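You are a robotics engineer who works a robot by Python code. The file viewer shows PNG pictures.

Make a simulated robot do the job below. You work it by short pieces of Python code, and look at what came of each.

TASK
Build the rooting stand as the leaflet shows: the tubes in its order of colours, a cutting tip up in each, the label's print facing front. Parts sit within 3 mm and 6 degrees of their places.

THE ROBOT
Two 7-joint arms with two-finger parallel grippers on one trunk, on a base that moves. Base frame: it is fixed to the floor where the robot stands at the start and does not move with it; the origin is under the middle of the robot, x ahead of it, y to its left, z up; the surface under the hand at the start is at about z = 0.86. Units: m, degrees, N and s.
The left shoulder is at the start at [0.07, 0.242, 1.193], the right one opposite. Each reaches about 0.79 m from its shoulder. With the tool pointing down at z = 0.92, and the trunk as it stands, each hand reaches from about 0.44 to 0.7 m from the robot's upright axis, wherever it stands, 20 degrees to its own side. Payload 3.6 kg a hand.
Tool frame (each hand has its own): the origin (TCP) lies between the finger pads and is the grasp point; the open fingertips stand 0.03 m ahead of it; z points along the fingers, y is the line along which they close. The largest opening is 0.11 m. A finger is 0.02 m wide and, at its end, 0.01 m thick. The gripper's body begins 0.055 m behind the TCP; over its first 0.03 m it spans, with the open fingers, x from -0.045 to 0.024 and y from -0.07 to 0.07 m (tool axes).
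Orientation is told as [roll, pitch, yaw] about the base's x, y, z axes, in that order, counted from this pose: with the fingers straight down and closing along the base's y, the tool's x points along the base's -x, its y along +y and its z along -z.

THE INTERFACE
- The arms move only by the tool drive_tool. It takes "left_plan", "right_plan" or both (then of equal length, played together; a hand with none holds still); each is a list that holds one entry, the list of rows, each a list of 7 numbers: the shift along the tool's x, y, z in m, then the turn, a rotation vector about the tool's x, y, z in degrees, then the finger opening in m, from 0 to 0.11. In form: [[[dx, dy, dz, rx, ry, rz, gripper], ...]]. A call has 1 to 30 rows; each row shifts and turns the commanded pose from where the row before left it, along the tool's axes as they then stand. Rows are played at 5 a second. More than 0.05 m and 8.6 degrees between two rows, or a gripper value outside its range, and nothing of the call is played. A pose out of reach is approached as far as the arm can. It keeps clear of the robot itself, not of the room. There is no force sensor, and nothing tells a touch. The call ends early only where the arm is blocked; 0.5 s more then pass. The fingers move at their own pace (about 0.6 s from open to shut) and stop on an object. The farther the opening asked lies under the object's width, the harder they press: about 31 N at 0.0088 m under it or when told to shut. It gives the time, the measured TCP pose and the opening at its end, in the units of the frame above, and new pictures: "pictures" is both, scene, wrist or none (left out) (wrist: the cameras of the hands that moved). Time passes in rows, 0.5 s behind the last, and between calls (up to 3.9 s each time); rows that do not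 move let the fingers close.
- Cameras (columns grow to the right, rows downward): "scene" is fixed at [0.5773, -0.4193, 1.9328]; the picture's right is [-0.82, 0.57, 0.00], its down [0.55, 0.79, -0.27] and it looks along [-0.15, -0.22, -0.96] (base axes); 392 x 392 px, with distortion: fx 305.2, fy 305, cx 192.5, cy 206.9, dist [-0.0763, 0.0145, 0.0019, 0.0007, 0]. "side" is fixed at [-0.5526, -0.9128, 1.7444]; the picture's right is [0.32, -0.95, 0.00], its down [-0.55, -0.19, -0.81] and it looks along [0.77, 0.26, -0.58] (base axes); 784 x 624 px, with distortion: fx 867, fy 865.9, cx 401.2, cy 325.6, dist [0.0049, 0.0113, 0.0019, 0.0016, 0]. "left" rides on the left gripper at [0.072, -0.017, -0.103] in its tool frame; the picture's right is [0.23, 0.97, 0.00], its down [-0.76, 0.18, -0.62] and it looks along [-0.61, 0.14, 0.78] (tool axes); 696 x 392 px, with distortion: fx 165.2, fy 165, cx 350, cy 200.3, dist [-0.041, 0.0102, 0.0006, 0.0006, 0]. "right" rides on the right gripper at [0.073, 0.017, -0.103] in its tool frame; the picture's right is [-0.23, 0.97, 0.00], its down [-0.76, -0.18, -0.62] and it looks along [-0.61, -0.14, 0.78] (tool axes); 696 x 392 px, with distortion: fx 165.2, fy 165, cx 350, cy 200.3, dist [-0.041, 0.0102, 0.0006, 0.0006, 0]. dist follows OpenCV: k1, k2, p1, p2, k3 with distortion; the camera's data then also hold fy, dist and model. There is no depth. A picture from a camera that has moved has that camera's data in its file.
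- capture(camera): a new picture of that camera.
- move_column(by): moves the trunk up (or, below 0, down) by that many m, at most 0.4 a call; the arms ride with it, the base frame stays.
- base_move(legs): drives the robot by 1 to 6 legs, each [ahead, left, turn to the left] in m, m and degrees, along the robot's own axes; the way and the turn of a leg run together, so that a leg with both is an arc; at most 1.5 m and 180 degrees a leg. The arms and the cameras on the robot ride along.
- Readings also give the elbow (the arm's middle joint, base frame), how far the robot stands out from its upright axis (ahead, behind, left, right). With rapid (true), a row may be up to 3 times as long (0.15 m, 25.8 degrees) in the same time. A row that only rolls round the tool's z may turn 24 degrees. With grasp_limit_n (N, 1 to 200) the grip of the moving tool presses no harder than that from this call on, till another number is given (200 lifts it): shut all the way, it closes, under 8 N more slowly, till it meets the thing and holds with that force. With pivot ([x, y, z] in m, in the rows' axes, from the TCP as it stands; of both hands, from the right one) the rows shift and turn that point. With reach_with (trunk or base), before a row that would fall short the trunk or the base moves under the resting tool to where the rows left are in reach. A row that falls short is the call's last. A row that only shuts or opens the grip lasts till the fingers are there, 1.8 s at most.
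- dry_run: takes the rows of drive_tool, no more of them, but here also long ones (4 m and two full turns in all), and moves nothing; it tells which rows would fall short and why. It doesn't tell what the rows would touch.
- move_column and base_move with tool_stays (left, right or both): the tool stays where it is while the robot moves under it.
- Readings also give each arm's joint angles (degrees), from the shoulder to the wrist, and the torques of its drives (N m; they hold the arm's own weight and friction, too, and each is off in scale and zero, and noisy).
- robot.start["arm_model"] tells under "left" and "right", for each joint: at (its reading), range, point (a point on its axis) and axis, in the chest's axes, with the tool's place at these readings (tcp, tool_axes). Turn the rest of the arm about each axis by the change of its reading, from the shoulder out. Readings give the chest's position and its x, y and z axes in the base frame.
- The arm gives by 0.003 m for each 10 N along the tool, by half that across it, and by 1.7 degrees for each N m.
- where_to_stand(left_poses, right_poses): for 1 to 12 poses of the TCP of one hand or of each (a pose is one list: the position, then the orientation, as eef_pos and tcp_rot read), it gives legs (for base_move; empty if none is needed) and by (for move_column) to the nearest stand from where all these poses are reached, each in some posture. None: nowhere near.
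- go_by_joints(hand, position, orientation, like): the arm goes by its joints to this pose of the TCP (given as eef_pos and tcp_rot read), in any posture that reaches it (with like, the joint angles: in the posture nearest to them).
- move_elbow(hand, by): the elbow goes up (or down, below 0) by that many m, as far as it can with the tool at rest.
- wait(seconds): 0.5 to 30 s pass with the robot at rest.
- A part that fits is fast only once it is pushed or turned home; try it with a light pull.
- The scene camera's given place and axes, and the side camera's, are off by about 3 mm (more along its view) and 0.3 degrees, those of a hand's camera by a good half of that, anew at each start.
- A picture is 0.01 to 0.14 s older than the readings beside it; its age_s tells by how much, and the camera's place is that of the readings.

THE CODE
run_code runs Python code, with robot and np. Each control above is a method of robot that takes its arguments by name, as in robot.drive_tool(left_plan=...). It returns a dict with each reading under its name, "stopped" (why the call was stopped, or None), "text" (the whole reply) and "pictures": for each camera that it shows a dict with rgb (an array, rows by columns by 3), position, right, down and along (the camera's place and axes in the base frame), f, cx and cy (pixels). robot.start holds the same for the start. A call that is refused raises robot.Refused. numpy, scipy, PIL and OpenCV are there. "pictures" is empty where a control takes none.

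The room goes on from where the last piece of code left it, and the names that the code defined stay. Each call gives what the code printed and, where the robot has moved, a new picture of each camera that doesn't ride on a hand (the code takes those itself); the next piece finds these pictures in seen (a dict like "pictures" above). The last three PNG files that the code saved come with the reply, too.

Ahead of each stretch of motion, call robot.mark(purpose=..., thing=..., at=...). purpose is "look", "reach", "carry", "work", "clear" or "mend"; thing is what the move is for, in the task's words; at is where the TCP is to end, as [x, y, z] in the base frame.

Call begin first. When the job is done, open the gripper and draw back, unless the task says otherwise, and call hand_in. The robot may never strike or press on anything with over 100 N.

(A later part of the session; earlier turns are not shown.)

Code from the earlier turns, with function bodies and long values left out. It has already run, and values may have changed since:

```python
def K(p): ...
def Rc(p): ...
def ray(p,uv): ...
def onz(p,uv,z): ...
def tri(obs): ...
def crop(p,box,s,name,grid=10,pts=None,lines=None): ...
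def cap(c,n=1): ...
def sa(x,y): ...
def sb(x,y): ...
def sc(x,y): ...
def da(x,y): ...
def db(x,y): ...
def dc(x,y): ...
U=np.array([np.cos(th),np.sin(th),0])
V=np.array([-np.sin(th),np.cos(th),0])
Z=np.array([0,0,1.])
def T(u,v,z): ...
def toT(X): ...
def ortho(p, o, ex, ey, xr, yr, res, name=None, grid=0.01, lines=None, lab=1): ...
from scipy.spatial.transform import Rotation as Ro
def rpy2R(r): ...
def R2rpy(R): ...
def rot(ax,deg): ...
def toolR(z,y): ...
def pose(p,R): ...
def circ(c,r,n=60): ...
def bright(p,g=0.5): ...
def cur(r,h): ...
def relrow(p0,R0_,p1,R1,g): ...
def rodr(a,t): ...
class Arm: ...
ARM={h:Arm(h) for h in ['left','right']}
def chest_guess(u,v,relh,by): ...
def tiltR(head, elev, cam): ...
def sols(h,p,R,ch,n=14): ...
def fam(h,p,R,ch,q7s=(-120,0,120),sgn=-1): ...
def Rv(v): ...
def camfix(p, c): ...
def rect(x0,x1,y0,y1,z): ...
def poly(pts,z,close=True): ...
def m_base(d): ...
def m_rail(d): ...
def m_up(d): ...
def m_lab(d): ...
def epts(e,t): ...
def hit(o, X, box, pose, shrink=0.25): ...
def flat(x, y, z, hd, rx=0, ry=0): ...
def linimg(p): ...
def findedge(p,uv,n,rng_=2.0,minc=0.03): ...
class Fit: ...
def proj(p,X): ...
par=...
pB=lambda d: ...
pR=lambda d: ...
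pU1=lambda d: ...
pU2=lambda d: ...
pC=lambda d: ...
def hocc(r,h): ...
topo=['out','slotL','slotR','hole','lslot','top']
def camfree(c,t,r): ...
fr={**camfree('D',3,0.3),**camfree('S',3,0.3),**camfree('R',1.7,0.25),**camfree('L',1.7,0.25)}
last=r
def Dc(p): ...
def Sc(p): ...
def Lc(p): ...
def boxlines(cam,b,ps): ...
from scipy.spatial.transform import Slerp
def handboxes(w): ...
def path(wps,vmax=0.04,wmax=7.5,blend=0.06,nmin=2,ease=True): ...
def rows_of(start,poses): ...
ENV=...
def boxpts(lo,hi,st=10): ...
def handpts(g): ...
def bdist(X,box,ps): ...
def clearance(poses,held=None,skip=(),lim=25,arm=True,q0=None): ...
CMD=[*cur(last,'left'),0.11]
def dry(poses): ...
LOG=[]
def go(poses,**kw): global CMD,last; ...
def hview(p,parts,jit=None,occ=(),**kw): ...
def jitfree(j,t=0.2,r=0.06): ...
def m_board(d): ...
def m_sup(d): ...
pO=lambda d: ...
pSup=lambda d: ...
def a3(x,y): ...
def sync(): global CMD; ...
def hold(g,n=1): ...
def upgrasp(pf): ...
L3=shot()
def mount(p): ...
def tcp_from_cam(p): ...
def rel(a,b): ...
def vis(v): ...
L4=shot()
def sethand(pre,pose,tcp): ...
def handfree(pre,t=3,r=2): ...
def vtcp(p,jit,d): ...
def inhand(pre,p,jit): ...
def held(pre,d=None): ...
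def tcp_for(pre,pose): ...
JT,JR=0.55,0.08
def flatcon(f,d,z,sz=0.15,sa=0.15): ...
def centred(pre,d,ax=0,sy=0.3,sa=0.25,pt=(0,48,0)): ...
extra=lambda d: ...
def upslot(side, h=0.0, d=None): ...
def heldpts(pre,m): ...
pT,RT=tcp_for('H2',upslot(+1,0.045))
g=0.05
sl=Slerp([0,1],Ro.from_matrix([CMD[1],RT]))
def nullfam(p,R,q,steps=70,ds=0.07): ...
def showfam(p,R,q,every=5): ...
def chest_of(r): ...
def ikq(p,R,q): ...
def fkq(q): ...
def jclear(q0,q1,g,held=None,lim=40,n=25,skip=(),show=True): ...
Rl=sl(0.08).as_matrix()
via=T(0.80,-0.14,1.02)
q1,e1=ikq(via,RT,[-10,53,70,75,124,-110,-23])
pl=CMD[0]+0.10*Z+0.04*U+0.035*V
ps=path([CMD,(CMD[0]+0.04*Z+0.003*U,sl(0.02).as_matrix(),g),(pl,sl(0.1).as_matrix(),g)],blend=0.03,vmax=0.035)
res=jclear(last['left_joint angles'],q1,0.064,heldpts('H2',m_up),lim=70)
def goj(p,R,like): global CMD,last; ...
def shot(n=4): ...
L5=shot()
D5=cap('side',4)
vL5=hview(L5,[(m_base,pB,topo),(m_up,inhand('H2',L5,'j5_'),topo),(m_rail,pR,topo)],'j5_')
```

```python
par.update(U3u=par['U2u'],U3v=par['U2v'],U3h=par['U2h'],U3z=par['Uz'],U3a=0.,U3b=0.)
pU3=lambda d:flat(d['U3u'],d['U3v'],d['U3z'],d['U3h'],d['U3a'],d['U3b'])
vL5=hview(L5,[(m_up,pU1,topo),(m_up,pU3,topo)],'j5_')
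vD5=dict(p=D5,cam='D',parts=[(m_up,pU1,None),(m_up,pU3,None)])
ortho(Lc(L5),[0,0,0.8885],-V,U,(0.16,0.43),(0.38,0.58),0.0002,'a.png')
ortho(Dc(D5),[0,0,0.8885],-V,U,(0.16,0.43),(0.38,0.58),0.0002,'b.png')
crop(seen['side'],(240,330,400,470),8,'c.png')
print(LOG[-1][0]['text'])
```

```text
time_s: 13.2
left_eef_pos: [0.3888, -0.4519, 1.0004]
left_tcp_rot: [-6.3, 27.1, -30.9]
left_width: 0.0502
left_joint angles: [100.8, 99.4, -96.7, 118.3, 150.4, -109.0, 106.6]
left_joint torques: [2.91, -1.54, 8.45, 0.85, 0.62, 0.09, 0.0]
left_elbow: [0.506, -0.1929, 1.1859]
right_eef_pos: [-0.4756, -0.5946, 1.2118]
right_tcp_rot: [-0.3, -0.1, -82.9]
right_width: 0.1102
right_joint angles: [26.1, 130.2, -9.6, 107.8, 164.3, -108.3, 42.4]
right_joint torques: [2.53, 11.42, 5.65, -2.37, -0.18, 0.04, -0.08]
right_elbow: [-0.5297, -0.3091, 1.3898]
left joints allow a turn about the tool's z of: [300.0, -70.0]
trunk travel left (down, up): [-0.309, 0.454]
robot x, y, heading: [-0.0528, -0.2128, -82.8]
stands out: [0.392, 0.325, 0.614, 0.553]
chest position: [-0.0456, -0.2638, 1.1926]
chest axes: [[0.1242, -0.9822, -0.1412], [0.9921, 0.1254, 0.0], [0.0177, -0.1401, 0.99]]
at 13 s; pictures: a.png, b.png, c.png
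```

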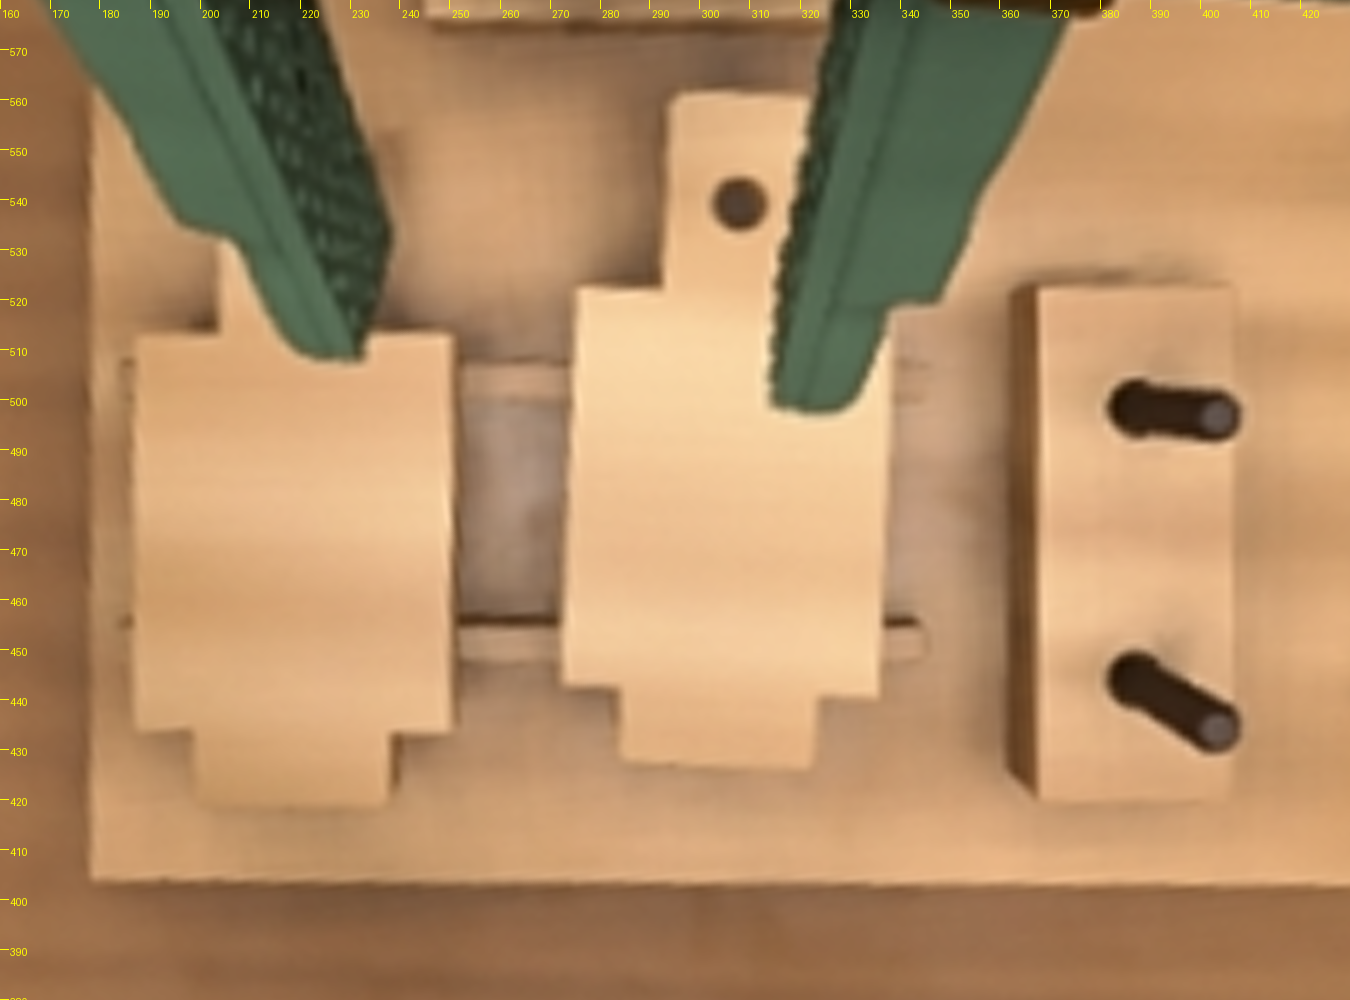

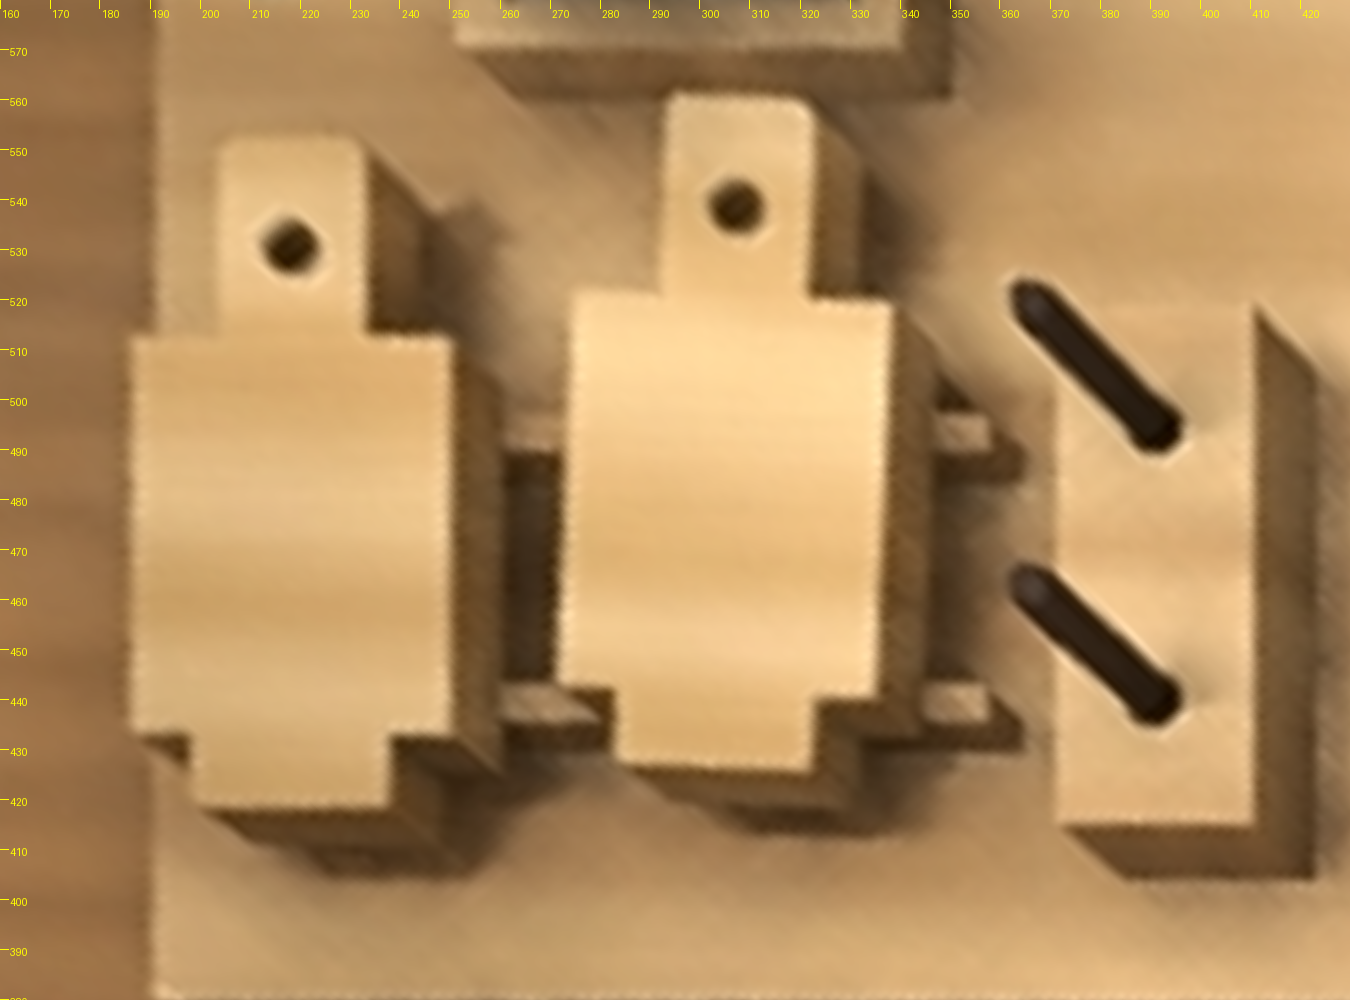

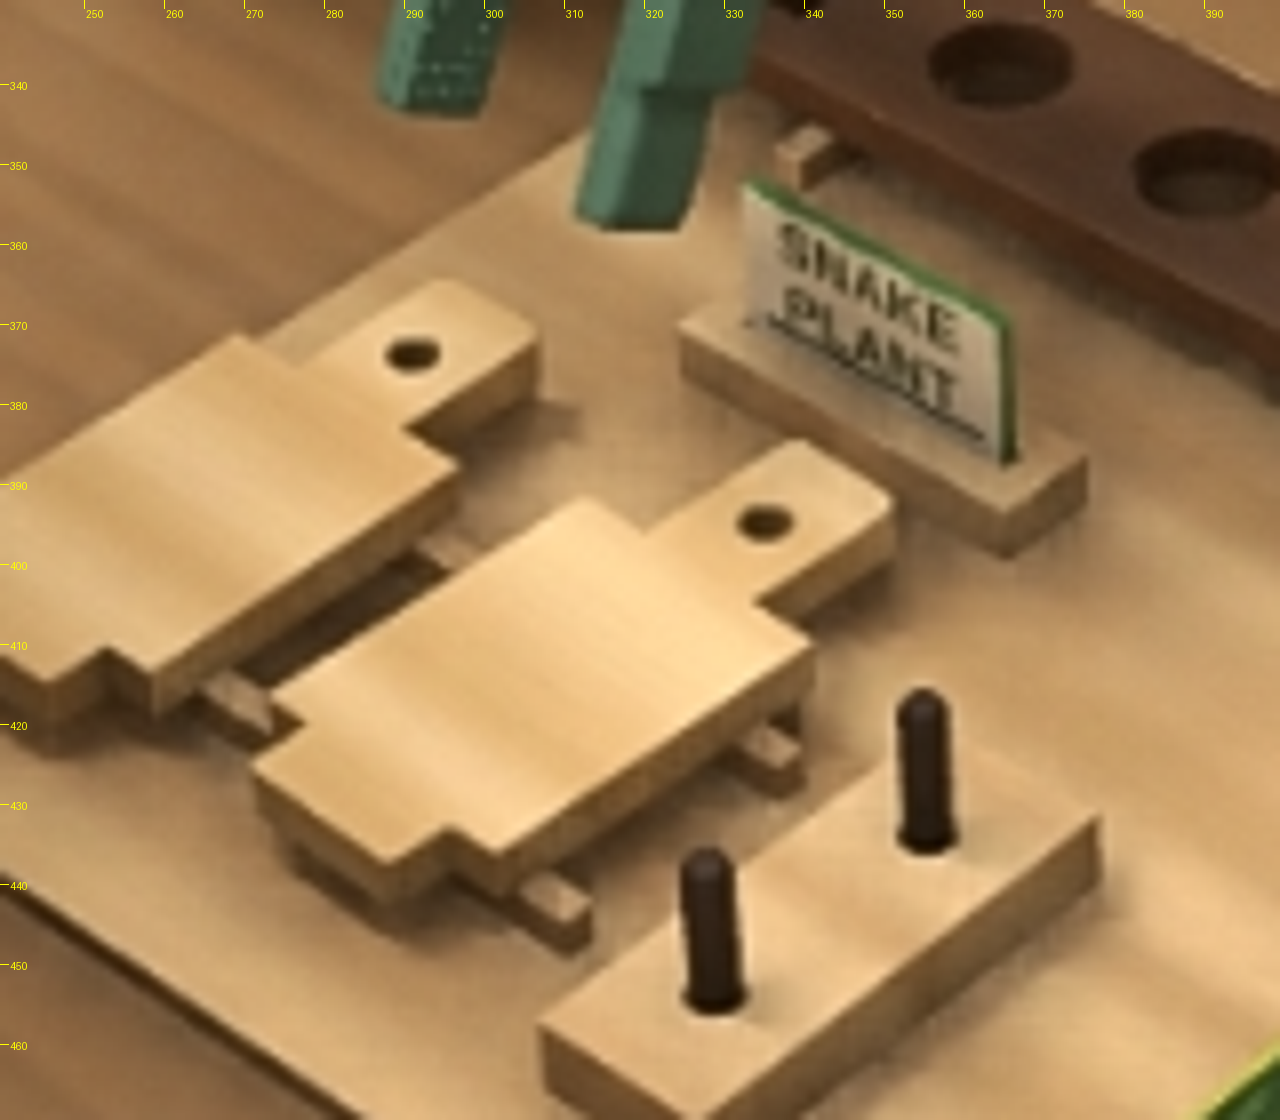

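```python
print([repr(p[2]) for p in ps],repr(g))
print([ (toT(p[0])*1e3).round(1) for p in ps])
print(np.array(rows_of((ps[0][0],ps[0][1]),ps[1:])))
def fingerlines(p,w):
    bx=[((-10,w*500,5),(10,w*500+10,30)),((-10,-w*500-10,5),(10,-w*500,30))]
    return sum([boxlines(Lc(p),b,p['ctcp']) for b in bx],[])
crop(L4,(270,140,420,240),9,'a.png',lines=fingerlines(L4,0.063))
crop(L5,(270,140,420,240),9,'b.png',lines=fingerlines(L5,0.0502))
crop(L3,(270,140,420,240),9,'c.png',lines=fingerlines(L3,0.0738))
```

```text
['0.05', '0.05', '0.05', '0.05', '0.05'] 0.05
[array([ 493.8, -308.2,  916.7]), array([ 500.8, -303.2,  948.3]), array([ 516.4, -288.5,  974.9]), array([ 527.8, -277.8,  993.3]), array([ 532.6, -273.2, 1001.2])]
[[ 0.0123  0.0048 -0.0301  0.3145 -1.7514  1.8434  0.05  ]
 [ 0.002   0.0143 -0.031   0.4672 -2.6019  2.7385  0.05  ]
 [ 0.0004  0.0103 -0.0218  0.3345 -1.8628  1.9607  0.05  ]
 [ 0.      0.0043 -0.0094  0.1434 -0.7984  0.8403  0.05  ]]
at 13 s; pictures: a.png, b.png, c.png
```

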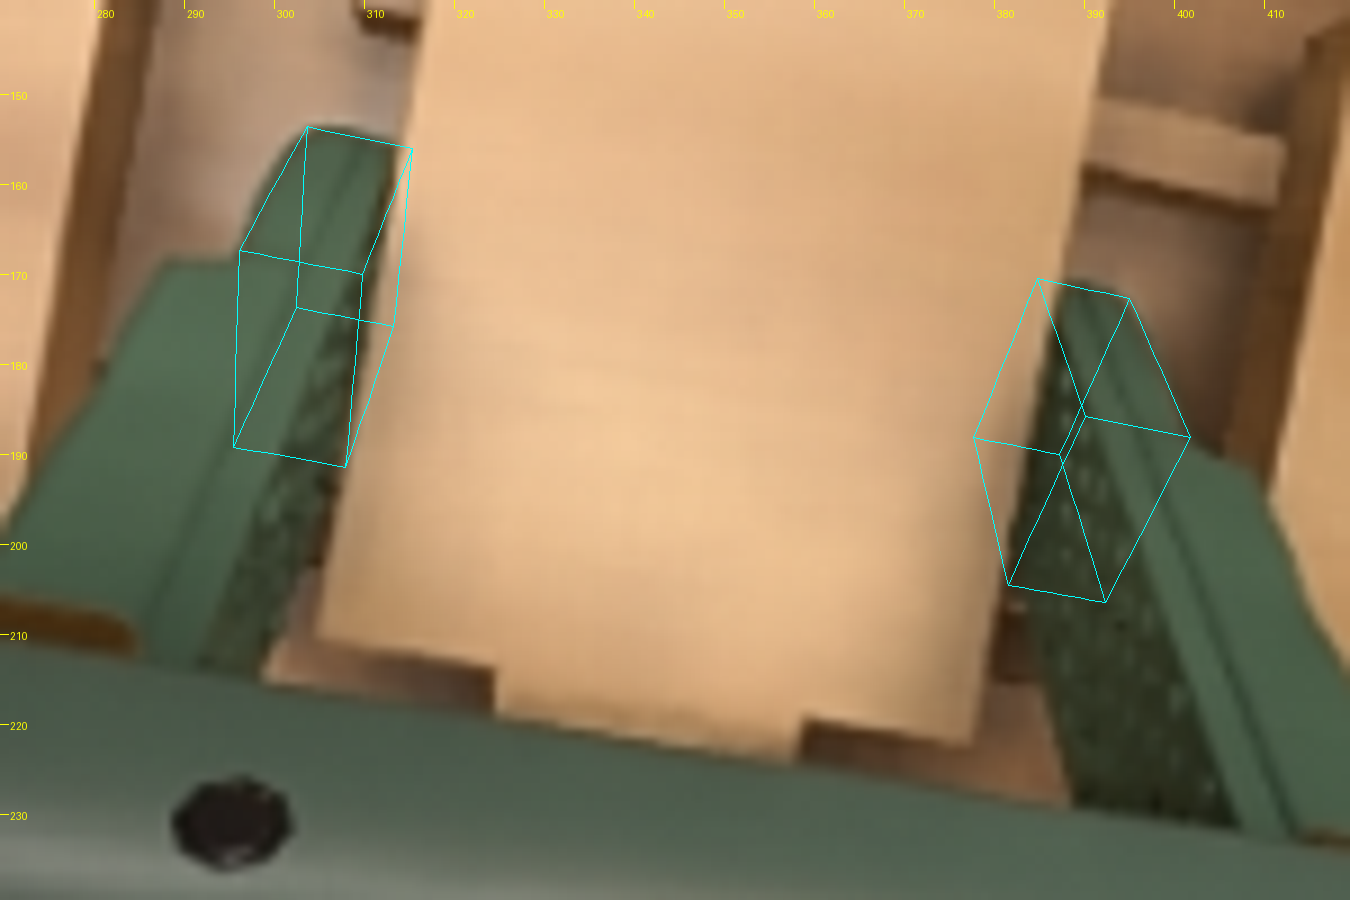

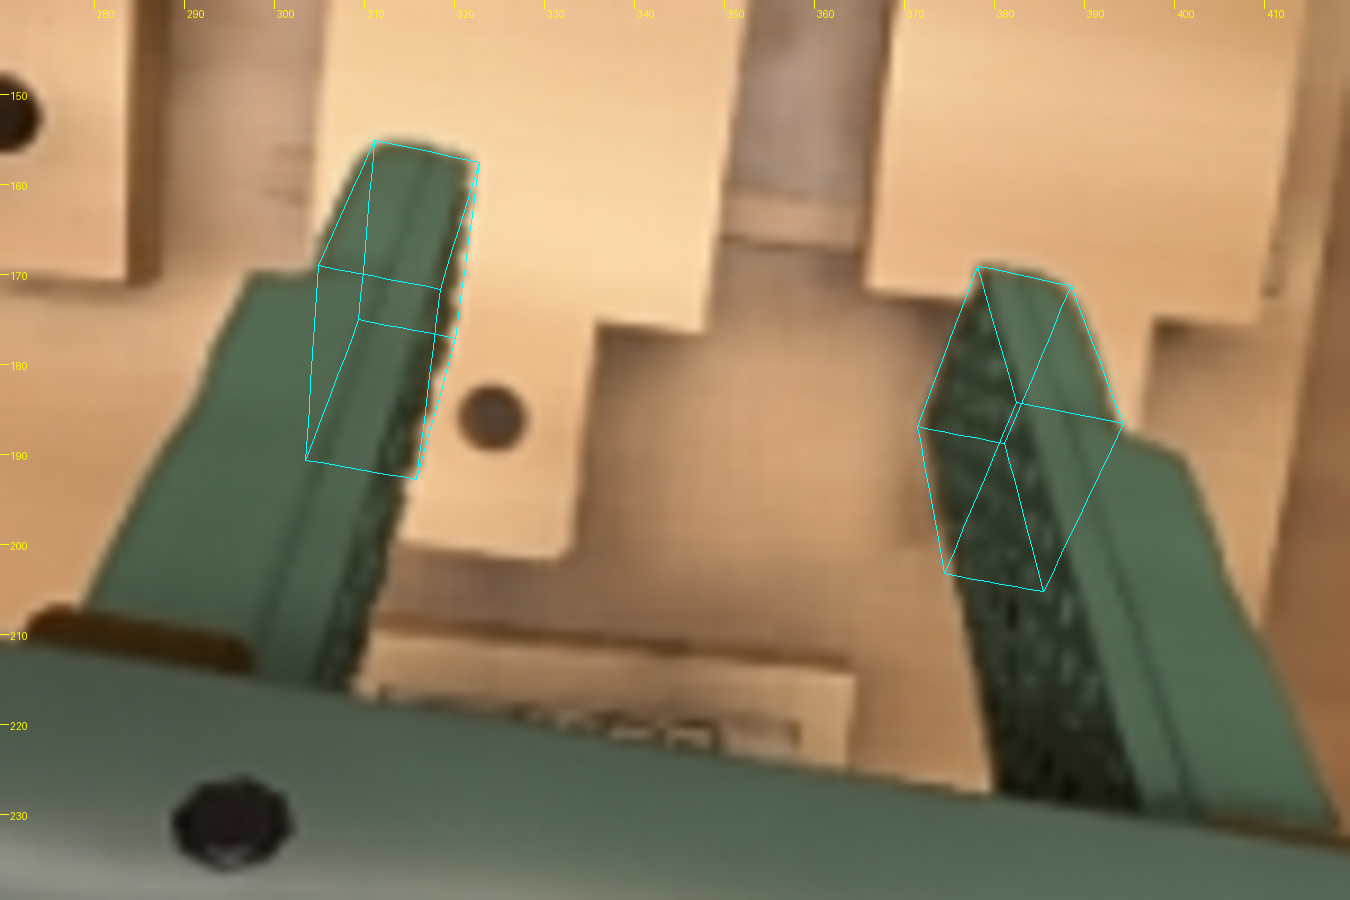

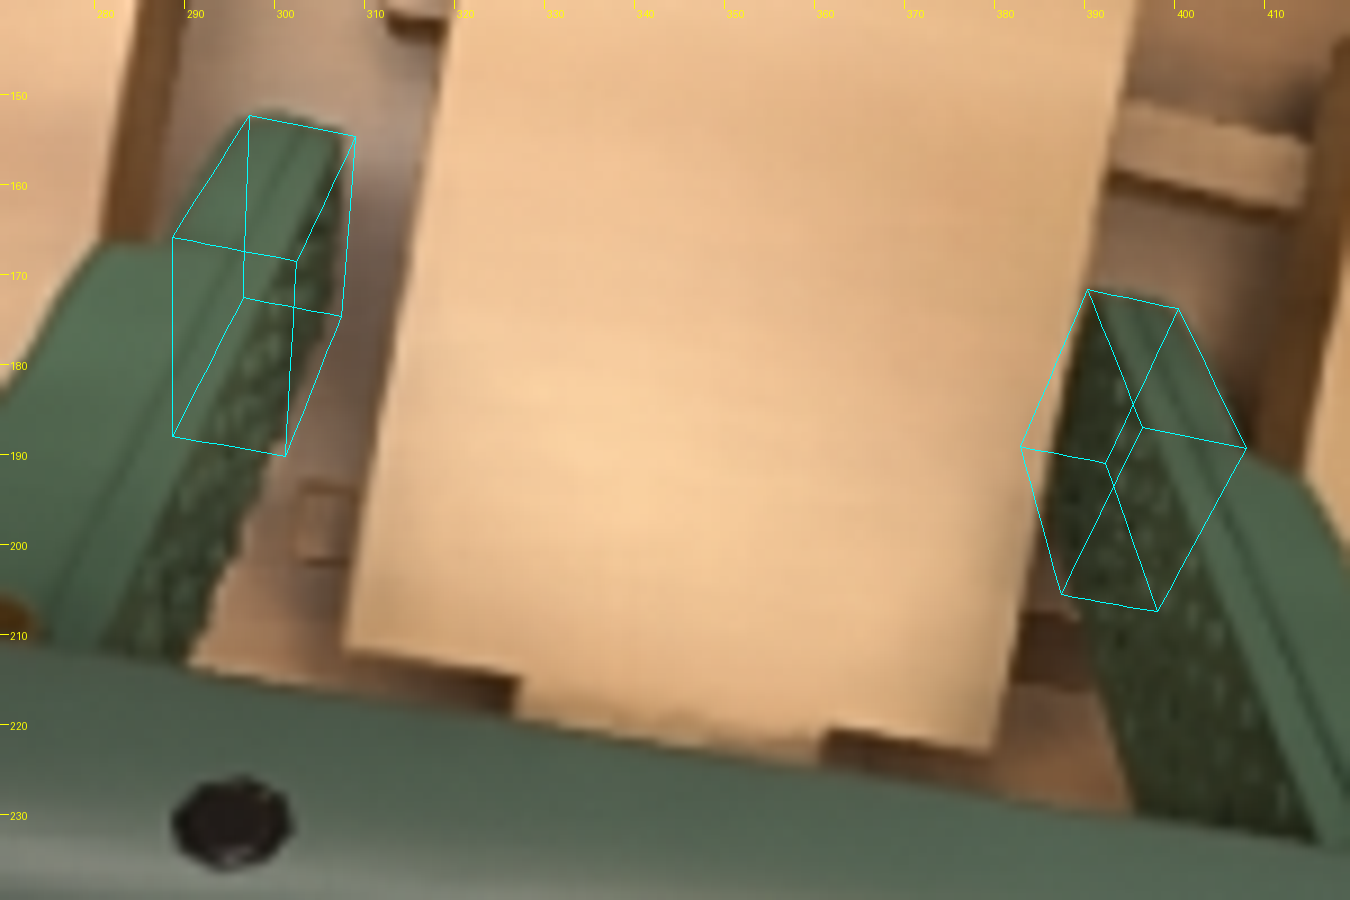

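```python
par.update(U3u=441.5,U3v=-303.7,U3h=-2.0)
f2={k:(None,5) for k in['U3u','U3v','U3h']};f2.update(jitfree('j5_',JT,JR))
par['U3z']=par['Uz']
F=Fit(par,[vL5,vD5]);F.run(f2,ranges=(3,2,1.5))
def upgrasp(pf,y=0.055,z=0.0165):
    p,R=pf(par);Rg=tiltR(-R[:,1],55,'up')
    return p+R@np.array([0,y,z]),Rg
gU,Rg=upgrasp(pU3);pre=gU-0.045*Rg[:,2]+0.012*Z
showfam(pre,Rg,[10,85,-20,114,140,-95,107],every=4)
def simq(poses,q0,null):
    A=ARM['left'];ch=chest_of(last);q=np.radians(q0);mm=[];prev=fkq(q0)[:2];em=0
    for p,R,g in poses:
        sl_=Slerp([0,1],Ro.from_matrix([prev[1],R]))
        for s in(0.33,0.66,1):
            q,e=A.ik(ch[1].T@(prev[0]+(p-prev[0])*s-ch[0]),ch[1].T@sl_(s).as_matrix(),q,it=8 if null else 10,null=null)
        mm.append(A.margin(q).min());prev=(p,R);em=max(em,e)
    return np.degrees(q).round(),round(min(mm)),round(em,4),toT(fkq(np.degrees(q))[2][3]).round(2)
sethand('Ht',pU3(par),(gU,Rg));pT,RT=tcp_for('Ht',upslot(+1,0.045));sl=Slerp([0,1],Ro.from_matrix([Rg,RT]))
pc=path([(gU,Rg,0),(gU+0.05*Z+0.005*U,sl(0.04).as_matrix(),0),(T(0.65,-0.24,1.02),sl(0.55).as_matrix(),0),(pT+0.025*Z-0.04*U,sl(0.95).as_matrix(),0),(pT,RT,0)],blend=0.05)
for q in ([19,86,-31,114,141,-92,105],[-2,72,0,114,140,-110,118],[-20,75,15,114,140,-105,115],[-35,75,30,114,140,-105,115]):
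    q0,e=ikq(gU,Rg,q);print(q0.round(),[simq(pc,q0,n) for n in(0,0.1)])
```

```text
U3u=441.68(0.08) U3v=-303.05(0.09) U3h=-2.44(0.07) j5_0=0.41(0.29) j5_1=-0.24(0.29) j5_2=0.42(0.21) j5_3=0.03(0.07) j5_4=0.06(0.06) j5_5=-0.01(0.05)
views: [(209, 0.11), (295, 0.08)]
[ 136   88 -146  110  150  -98  102] [ 0.567 -0.042  1.189] 1
[ 125   88 -134  110  150  -99  103] [ 0.567 -0.041  1.186] 13
[ 114   88 -122  110  150  -99  104] [ 0.567 -0.041  1.184] 14
[ 103   89 -111  110  150 -100  104] [ 0.566 -0.04   1.182] 14
[  92   89 -100  109  150 -100  104] [ 0.566 -0.04   1.181] 14
[  80   89  -88  109  150 -101  105] [ 0.566 -0.04   1.18 ] 14
[  69   89  -77  109  150 -101  105] [ 0.566 -0.039  1.178] 14
[  58   88  -65  109  150 -101  105] [ 0.566 -0.039  1.177] 14
[  47   88  -54  109  150 -102  106] [ 0.565 -0.038  1.175] 14
[  36   88  -42  109  150 -102  106] [ 0.565 -0.038  1.173] 14
[  25   87  -31  109  150 -103  107] [ 0.564 -0.037  1.169] 14
[  14   86  -19  110  149 -105  109] [ 0.563 -0.036  1.162] 15
[   6   82   -8  109  149 -110  113] [ 0.56  -0.033  1.143] 15
[   3   76    0  109  150 -120  120] [ 0.552 -0.033  1.112] 14
[   4   69    4  109  153 -131  129] [ 0.543 -0.036  1.081] 11
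[   5   64    7  109  157 -141  138] [ 0.534 -0.043  1.055] 7
[   7   60    9  109  163 -152  147] [ 0.526 -0.05   1.035] 1
[ 19.  84. -32. 112. 140. -95. 104.] [(array([ 130.,   96., -138.,   58.,  164.,  -57.,  -64.]), 0, np.float64(0.0206), array([ 0.55, -0.01,  1.16])), (array([ 128.,   96., -137.,   58.,  164.,  -57.,  -65.]), 0, np.float64(0.0238), array([ 0.55, -0.01,  1.17]))]
[   0.   71.   -4.  112.  140. -113.  117.] [(array([  53.,   40.,   73.,   59.,   72., -133.,  -33.]), 0, np.float64(0.0002), array([ 0.55, -0.19,  1.04])), (array([ 18.,  55.,  44.,  58., 108., -98., -33.]), 21, np.float64(0.0), array([ 0.53, -0.07,  1.03]))]
[   3.   77.  -11.  112.  139. -104.  111.] [(array([  46.,   42.,   67.,   59.,   80., -128.,  -31.]), 15, np.float64(0.0001), array([ 0.54, -0.17,  1.03])), (array([ 128.,   96., -137.,   58.,  164.,  -57.,  -65.]), 0, np.float64(0.0242), array([ 0.55, -0.01,  1.17]))]
[-35. 105.   8. 112. 148. -72.  84.] [(array([ 130.,   96., -138.,   58.,  164.,  -57.,  -64.]), 0, np.float64(0.0219), array([ 0.55, -0.01,  1.16])), (array([ 128.,   96., -137.,   58.,  164.,  -57.,  -65.]), 0, np.float64(0.0242), array([ 0.55, -0.01,  1.17]))]
at 13 s; pictures: none, as the robot has not moved
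```

```python
pre=gU-0.05*Rg[:,2]+0.015*Z
q1,e=ikq(pre,Rg,[3,75,1,109,151,-121,121]);print(q1,e)
res=jclear(last['left_joint angles'],q1,0.05,None,lim=40)
robot.mark(purpose='mend',thing='first upright',at=list(gU))
if min([v[0] for v in res.values()]+[99])>20:
    goj(pre,Rg,q1)
    L6=shot()
    vL6=hview(L6,[(m_up,pU1,topo),(m_up,pU3,topo)],'j6_')
    F=Fit(par,[vL6]);F.run(jitfree('j6_',JT,JR),ranges=(3,2,1.5));F.draw(0,(200,60,520,260),4,'a.png')
    tv=vtcp(L6,'j6_',par);print('vision tcp err',toT(tv[0]-pre)*1e3)
```

```text
[   3.899    76.1865    0.3274  109.2206  151.8091 -121.4986  121.4912] 0.00014079039879320222
near {('fing', 'pegs'): (38.0, 21)}
[[ 0.53  -0.274  1.   ]
 [ 0.536 -0.283  1.003]
 [ 0.536 -0.297  1.001]
 [ 0.531 -0.31   0.994]
 [ 0.525 -0.318  0.982]
 [ 0.523 -0.318  0.969]
 [ 0.525 -0.307  0.955]]
t=16.5 None err [ 0.8 -1.  -0.9] [ 0.01  0.3  -0.16] w 0.0502 q [5.0, 75.6, -0.6, 108.8, 151.9, -122.2, 121.7] el [ 0.55 -0.04  1.11] chest z 1.1933
j6_0=0.78(0.23) j6_1=-0.14(0.24) j6_2=0.28(0.17) j6_3=0.03(0.07) j6_4=-0.03(0.06) j6_5=-0.03(0.04)
views: [(234, 0.14)]
vision tcp err [-1.0506 -0.8721 -0.6326]
at 16 s; pictures: scene, side, a.png
```

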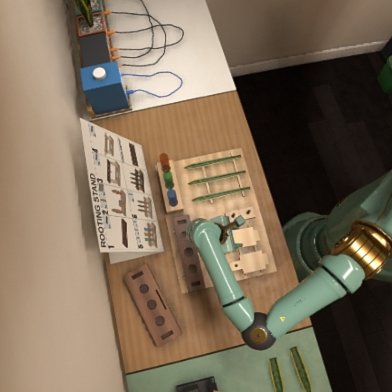

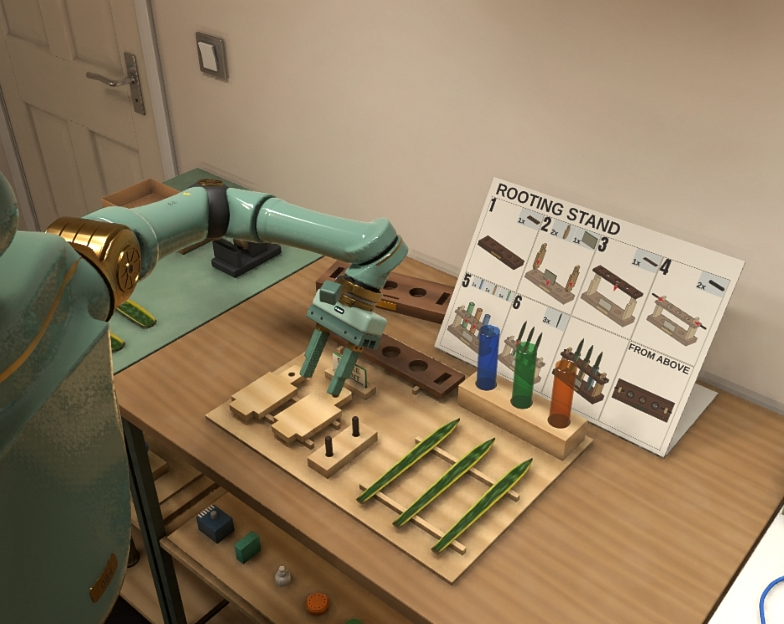

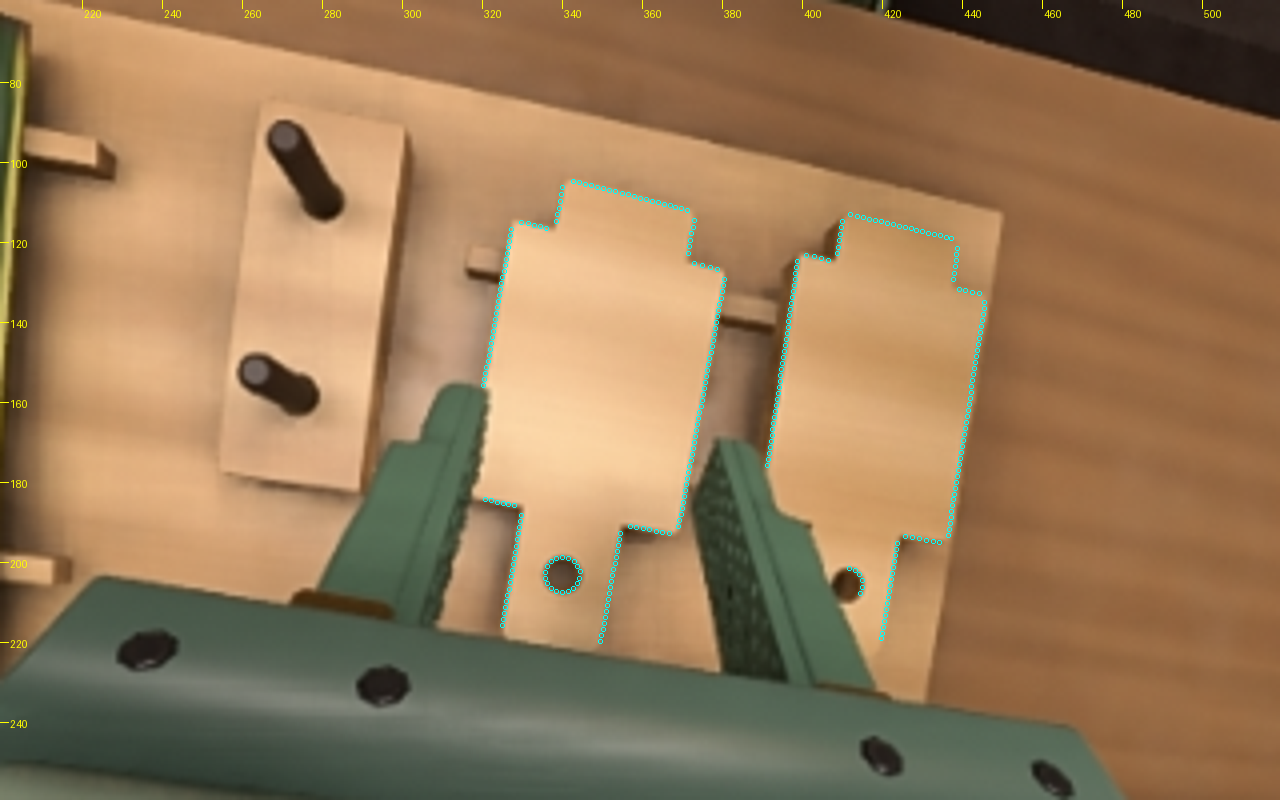

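```python
tg=gU+0.0012*V+0.0005*U
ps=[(CMD[0]+(tg-CMD[0])*s,Rg,0.073) for s in (0.05,0.17,0.35,0.58,0.8,0.94,1.0)]+[(tg,Rg,0.0)]
clearance(ps[:-1],lim=10,arm=False)
go(ps)
L7=shot();D7=cap('side',4)
sethand('H3',pU3(par),L7['ctcp']);fH3=inhand('H3',L7,'j7_')
vL7=hview(L7,[(m_up,pU1,topo),(m_up,fH3,topo)],'j7_')
F=Fit(par,[vL7]);F.run({**jitfree('j7_',JT,JR),**handfree('H3')},ranges=(3,2,1.5),extra=lambda d:flatcon(fH3,d,d['Uz'])+centred('H3',d,sy=1));F.draw(0,(200,60,520,260),4,'a.png')
crop(D7,(250,340,380,460),9,'b.png')
```

```text
rows 7 near: {('fing', 'tray'): (2.4, 6), ('fing', 'table'): (8.9, 6)}
t=19.1 stopped: None | tcpT [ 497.7 -305.7  899.6] err [ 0.5 -1.5  0.4] [ 0.01  0.2  -0.06] w 0.0628 q [0.3, 66.9, -0.9, 111.0, 140.8, -119.8, 120.9] tq [4.22, 16.48, 8.41, 2.96, 0.7, 0.32, 0.03] el [ 0.53 -0.03  1.07] chest z 1.1961
j7_0=-0.13(0.19) j7_1=0.25(0.24) j7_2=-0.40(0.19) j7_3=-0.01(0.07) j7_4=0.02(0.06) j7_5=0.02(0.06) H3x=35.28(0.06) H3y=-0.12(0.05) H3z=45.27(0.19) H3a=-0.06(0.13) H3b=0.01(0.15) H3c=0.08(0.09)
views: [(199, 0.08)]
at 19 s; pictures: scene, side, a.png, b.png
```

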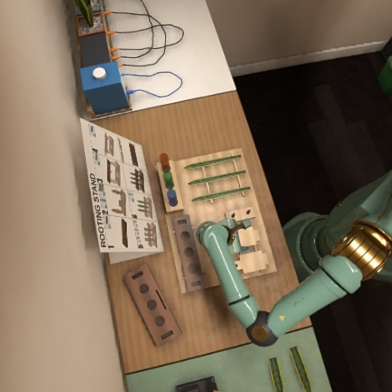

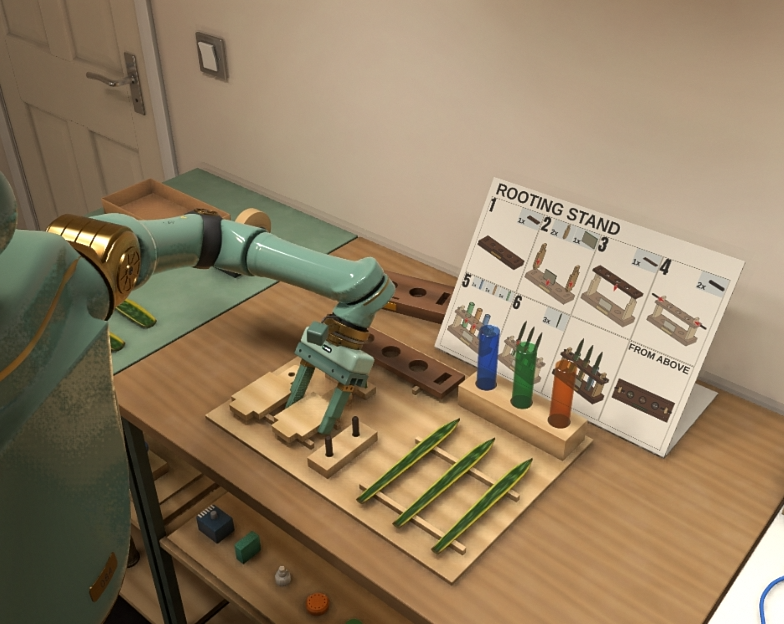

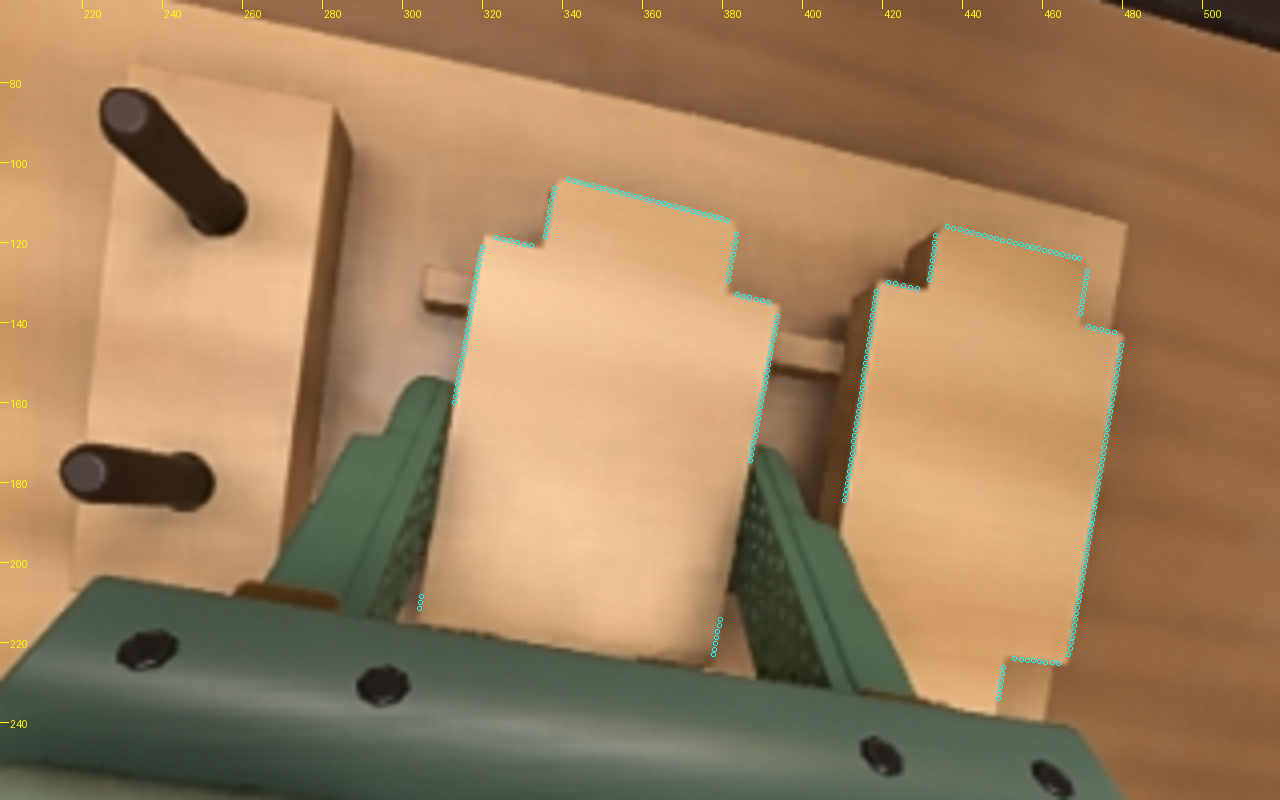

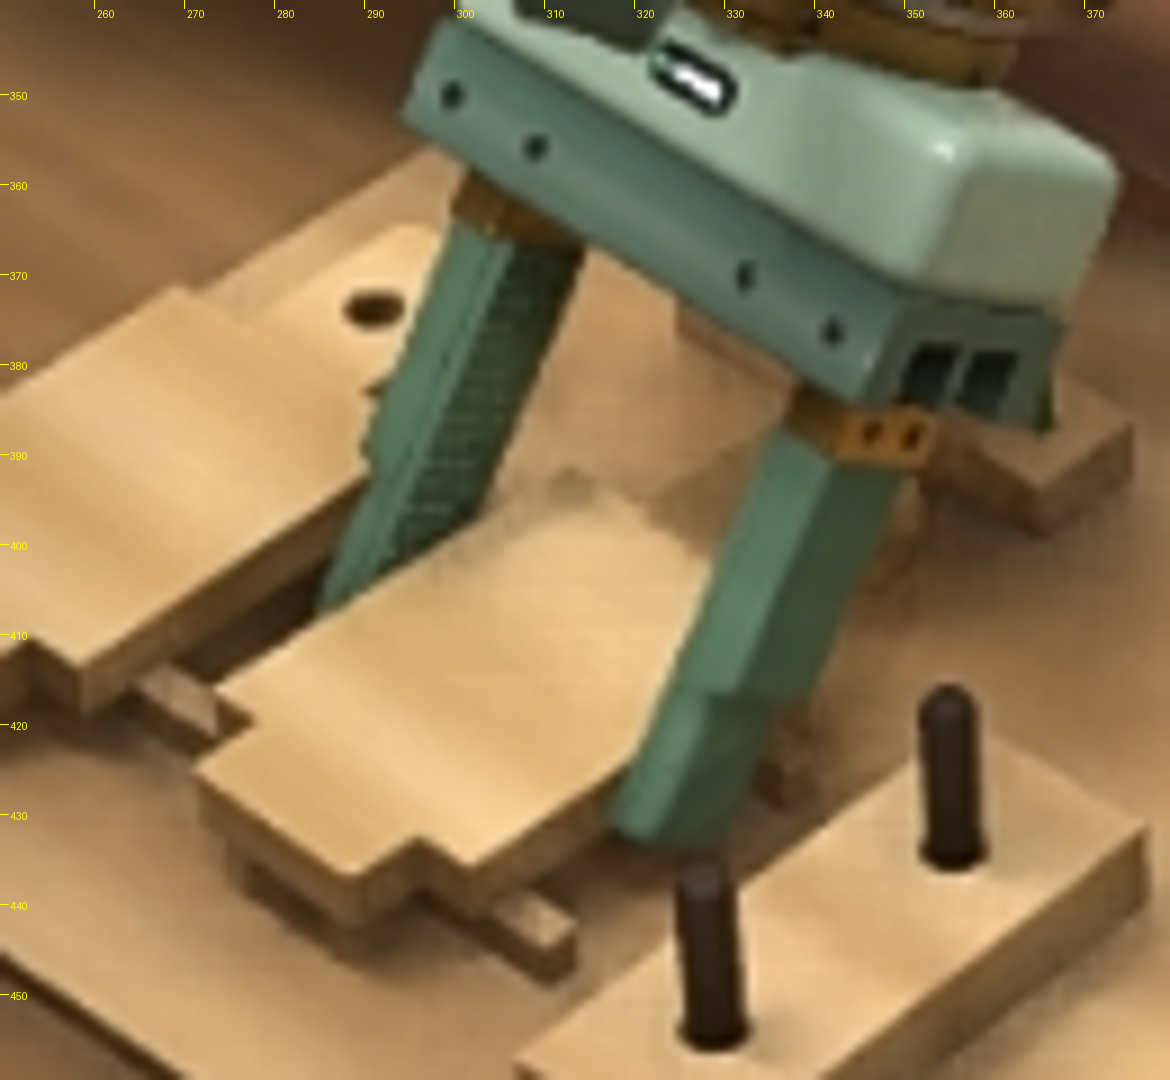

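```python
robot.mark(purpose='carry',thing='first upright',at=list(tcp_for('H3',upslot(+1,0))[0]))
ps=[(CMD[0]+Z*h,CMD[1],0.0) for h in (0.004,0.013,0.024,0.03)]
go(ps)
L8=shot()
def samehand(pre,p,jit,m=m_up,tags=topo): return (m,inhand(pre,p,jit),tags)
vL8=hview(L8,[(m_up,pU1,topo),samehand('H3',L8,'j8_')],'j8_')
F=Fit(par,[vL8]);F.run(jitfree('j8_',JT,JR),ranges=(3,2,1.5));F.draw(0,(200,60,520,260),4,'a.png')
```

```text
t=20.3 stopped: None | tcpT [ 497.4 -305.4  930.3] err [ 0.3 -1.2  1.1] [ 0.09  0.2  -0.12] w 0.0628 q [-0.8, 71.3, 2.3, 113.7, 145.7, -119.4, 123.0] tq [4.49, 16.84, 8.2, 2.45, 0.79, 0.33, 0.02] el [ 0.54 -0.03  1.09] chest z 1.1949
j8_0=0.51(0.24) j8_1=-0.84(0.27) j8_2=0.78(0.29) j8_3=0.08(0.07) j8_4=-0.02(0.07) j8_5=0.00(0.07)
views: [(172, 0.14)]
at 20 s; pictures: scene, side, a.png
```

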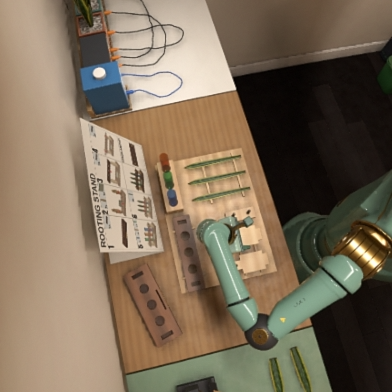

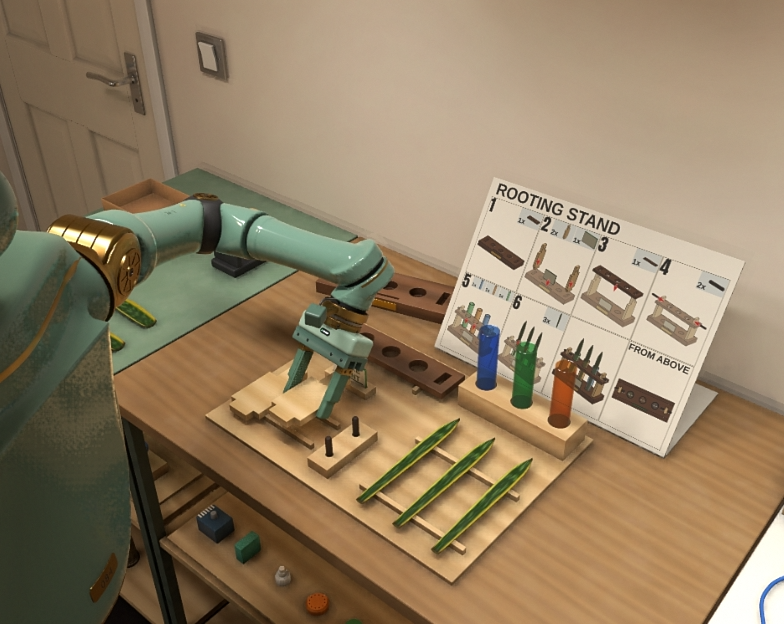

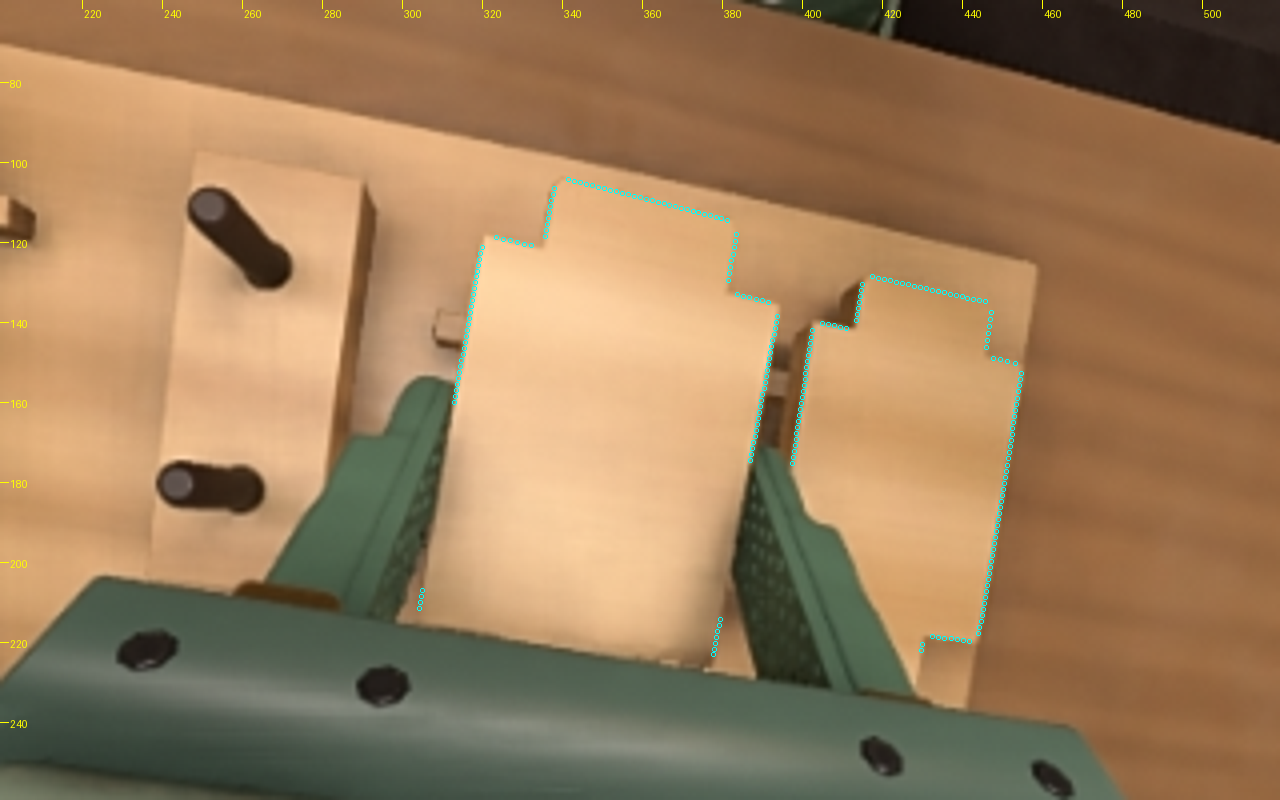

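```python
pT,RT=tcp_for('H3',upslot(+1,0.04));sl=Slerp([0,1],Ro.from_matrix([CMD[1],RT]))
ps=path([CMD,(CMD[0]+0.03*Z+0.012*U,sl(0.06).as_matrix(),0),(T(0.66,-0.245,1.01),sl(0.55).as_matrix(),0),(pT+0.022*Z-0.04*U,sl(0.95).as_matrix(),0),(pT,RT,0)],blend=0.05,vmax=0.035,wmax=6.5)
ENV['up1']=(((-32,-15,-6),(32,120,6)),pU1(par))
clearance([(p,R,0.063) for p,R,_ in ps],held=heldpts('H3',m_up),lim=35)
print([simq(ps,last['left_joint angles'],n) for n in(0,0.05,0.15)]);r=dry(ps)
if 'every row' in r['text']:
    go(ps)
    L9=shot();D9=cap('side',4)
    vL9=hview(L9,[(m_base,pB,topo),samehand('H3',L9,'j9_'),(m_rail,pR,topo)],'j9_')
    Fit(par,[vL9]).draw(0,(150,0,600,260),3,'a.png')
```

```text
rows 19 near: {('fing', 'pegs'): (34.3, 0), ('fing', 'pblock'): (34.9, 0), ('fing', 'up1'): (25.6, 0), ('held', 'label'): (21.4, 0), ('held', 'up1'): (34.6, 0), ('fing', 'label'): (27.3, 4), ('held', 'base'): (25.1, 18)}
 min margin 20, max err 0.0000, end q [ 17.  55.  43.  58. 109. -96. -34.]
[(array([  51.,   40.,   72.,   58.,   72., -130.,  -34.]), 0, np.float64(0.0002), array([ 0.55, -0.19,  1.04])), (array([  22.,   52.,   47.,   58.,  103., -102.,  -33.]), 19, np.float64(0.0), array([ 0.53, -0.09,  1.03])), (array([ 17.,  55.,  43.,  58., 109., -96., -35.]), 20, np.float64(0.0), array([ 0.53, -0.07,  1.04]))]
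dry: every row is in reach
t=24.6 stopped: None | tcpT [ 860.  -243.2  975.7] err [ 1.2  0.9 -0.9] [ 0.26 -0.06 -0.09] w 0.0628 q [36.7, 44.5, 60.0, 57.9, 88.2, -118.5, -31.7] tq [5.78, 20.64, -0.03, 5.91, 0.84, 0.85, -0.01] el [ 0.54 -0.14  1.02] chest z 1.1961
at 25 s; pictures: scene, side, a.png
```

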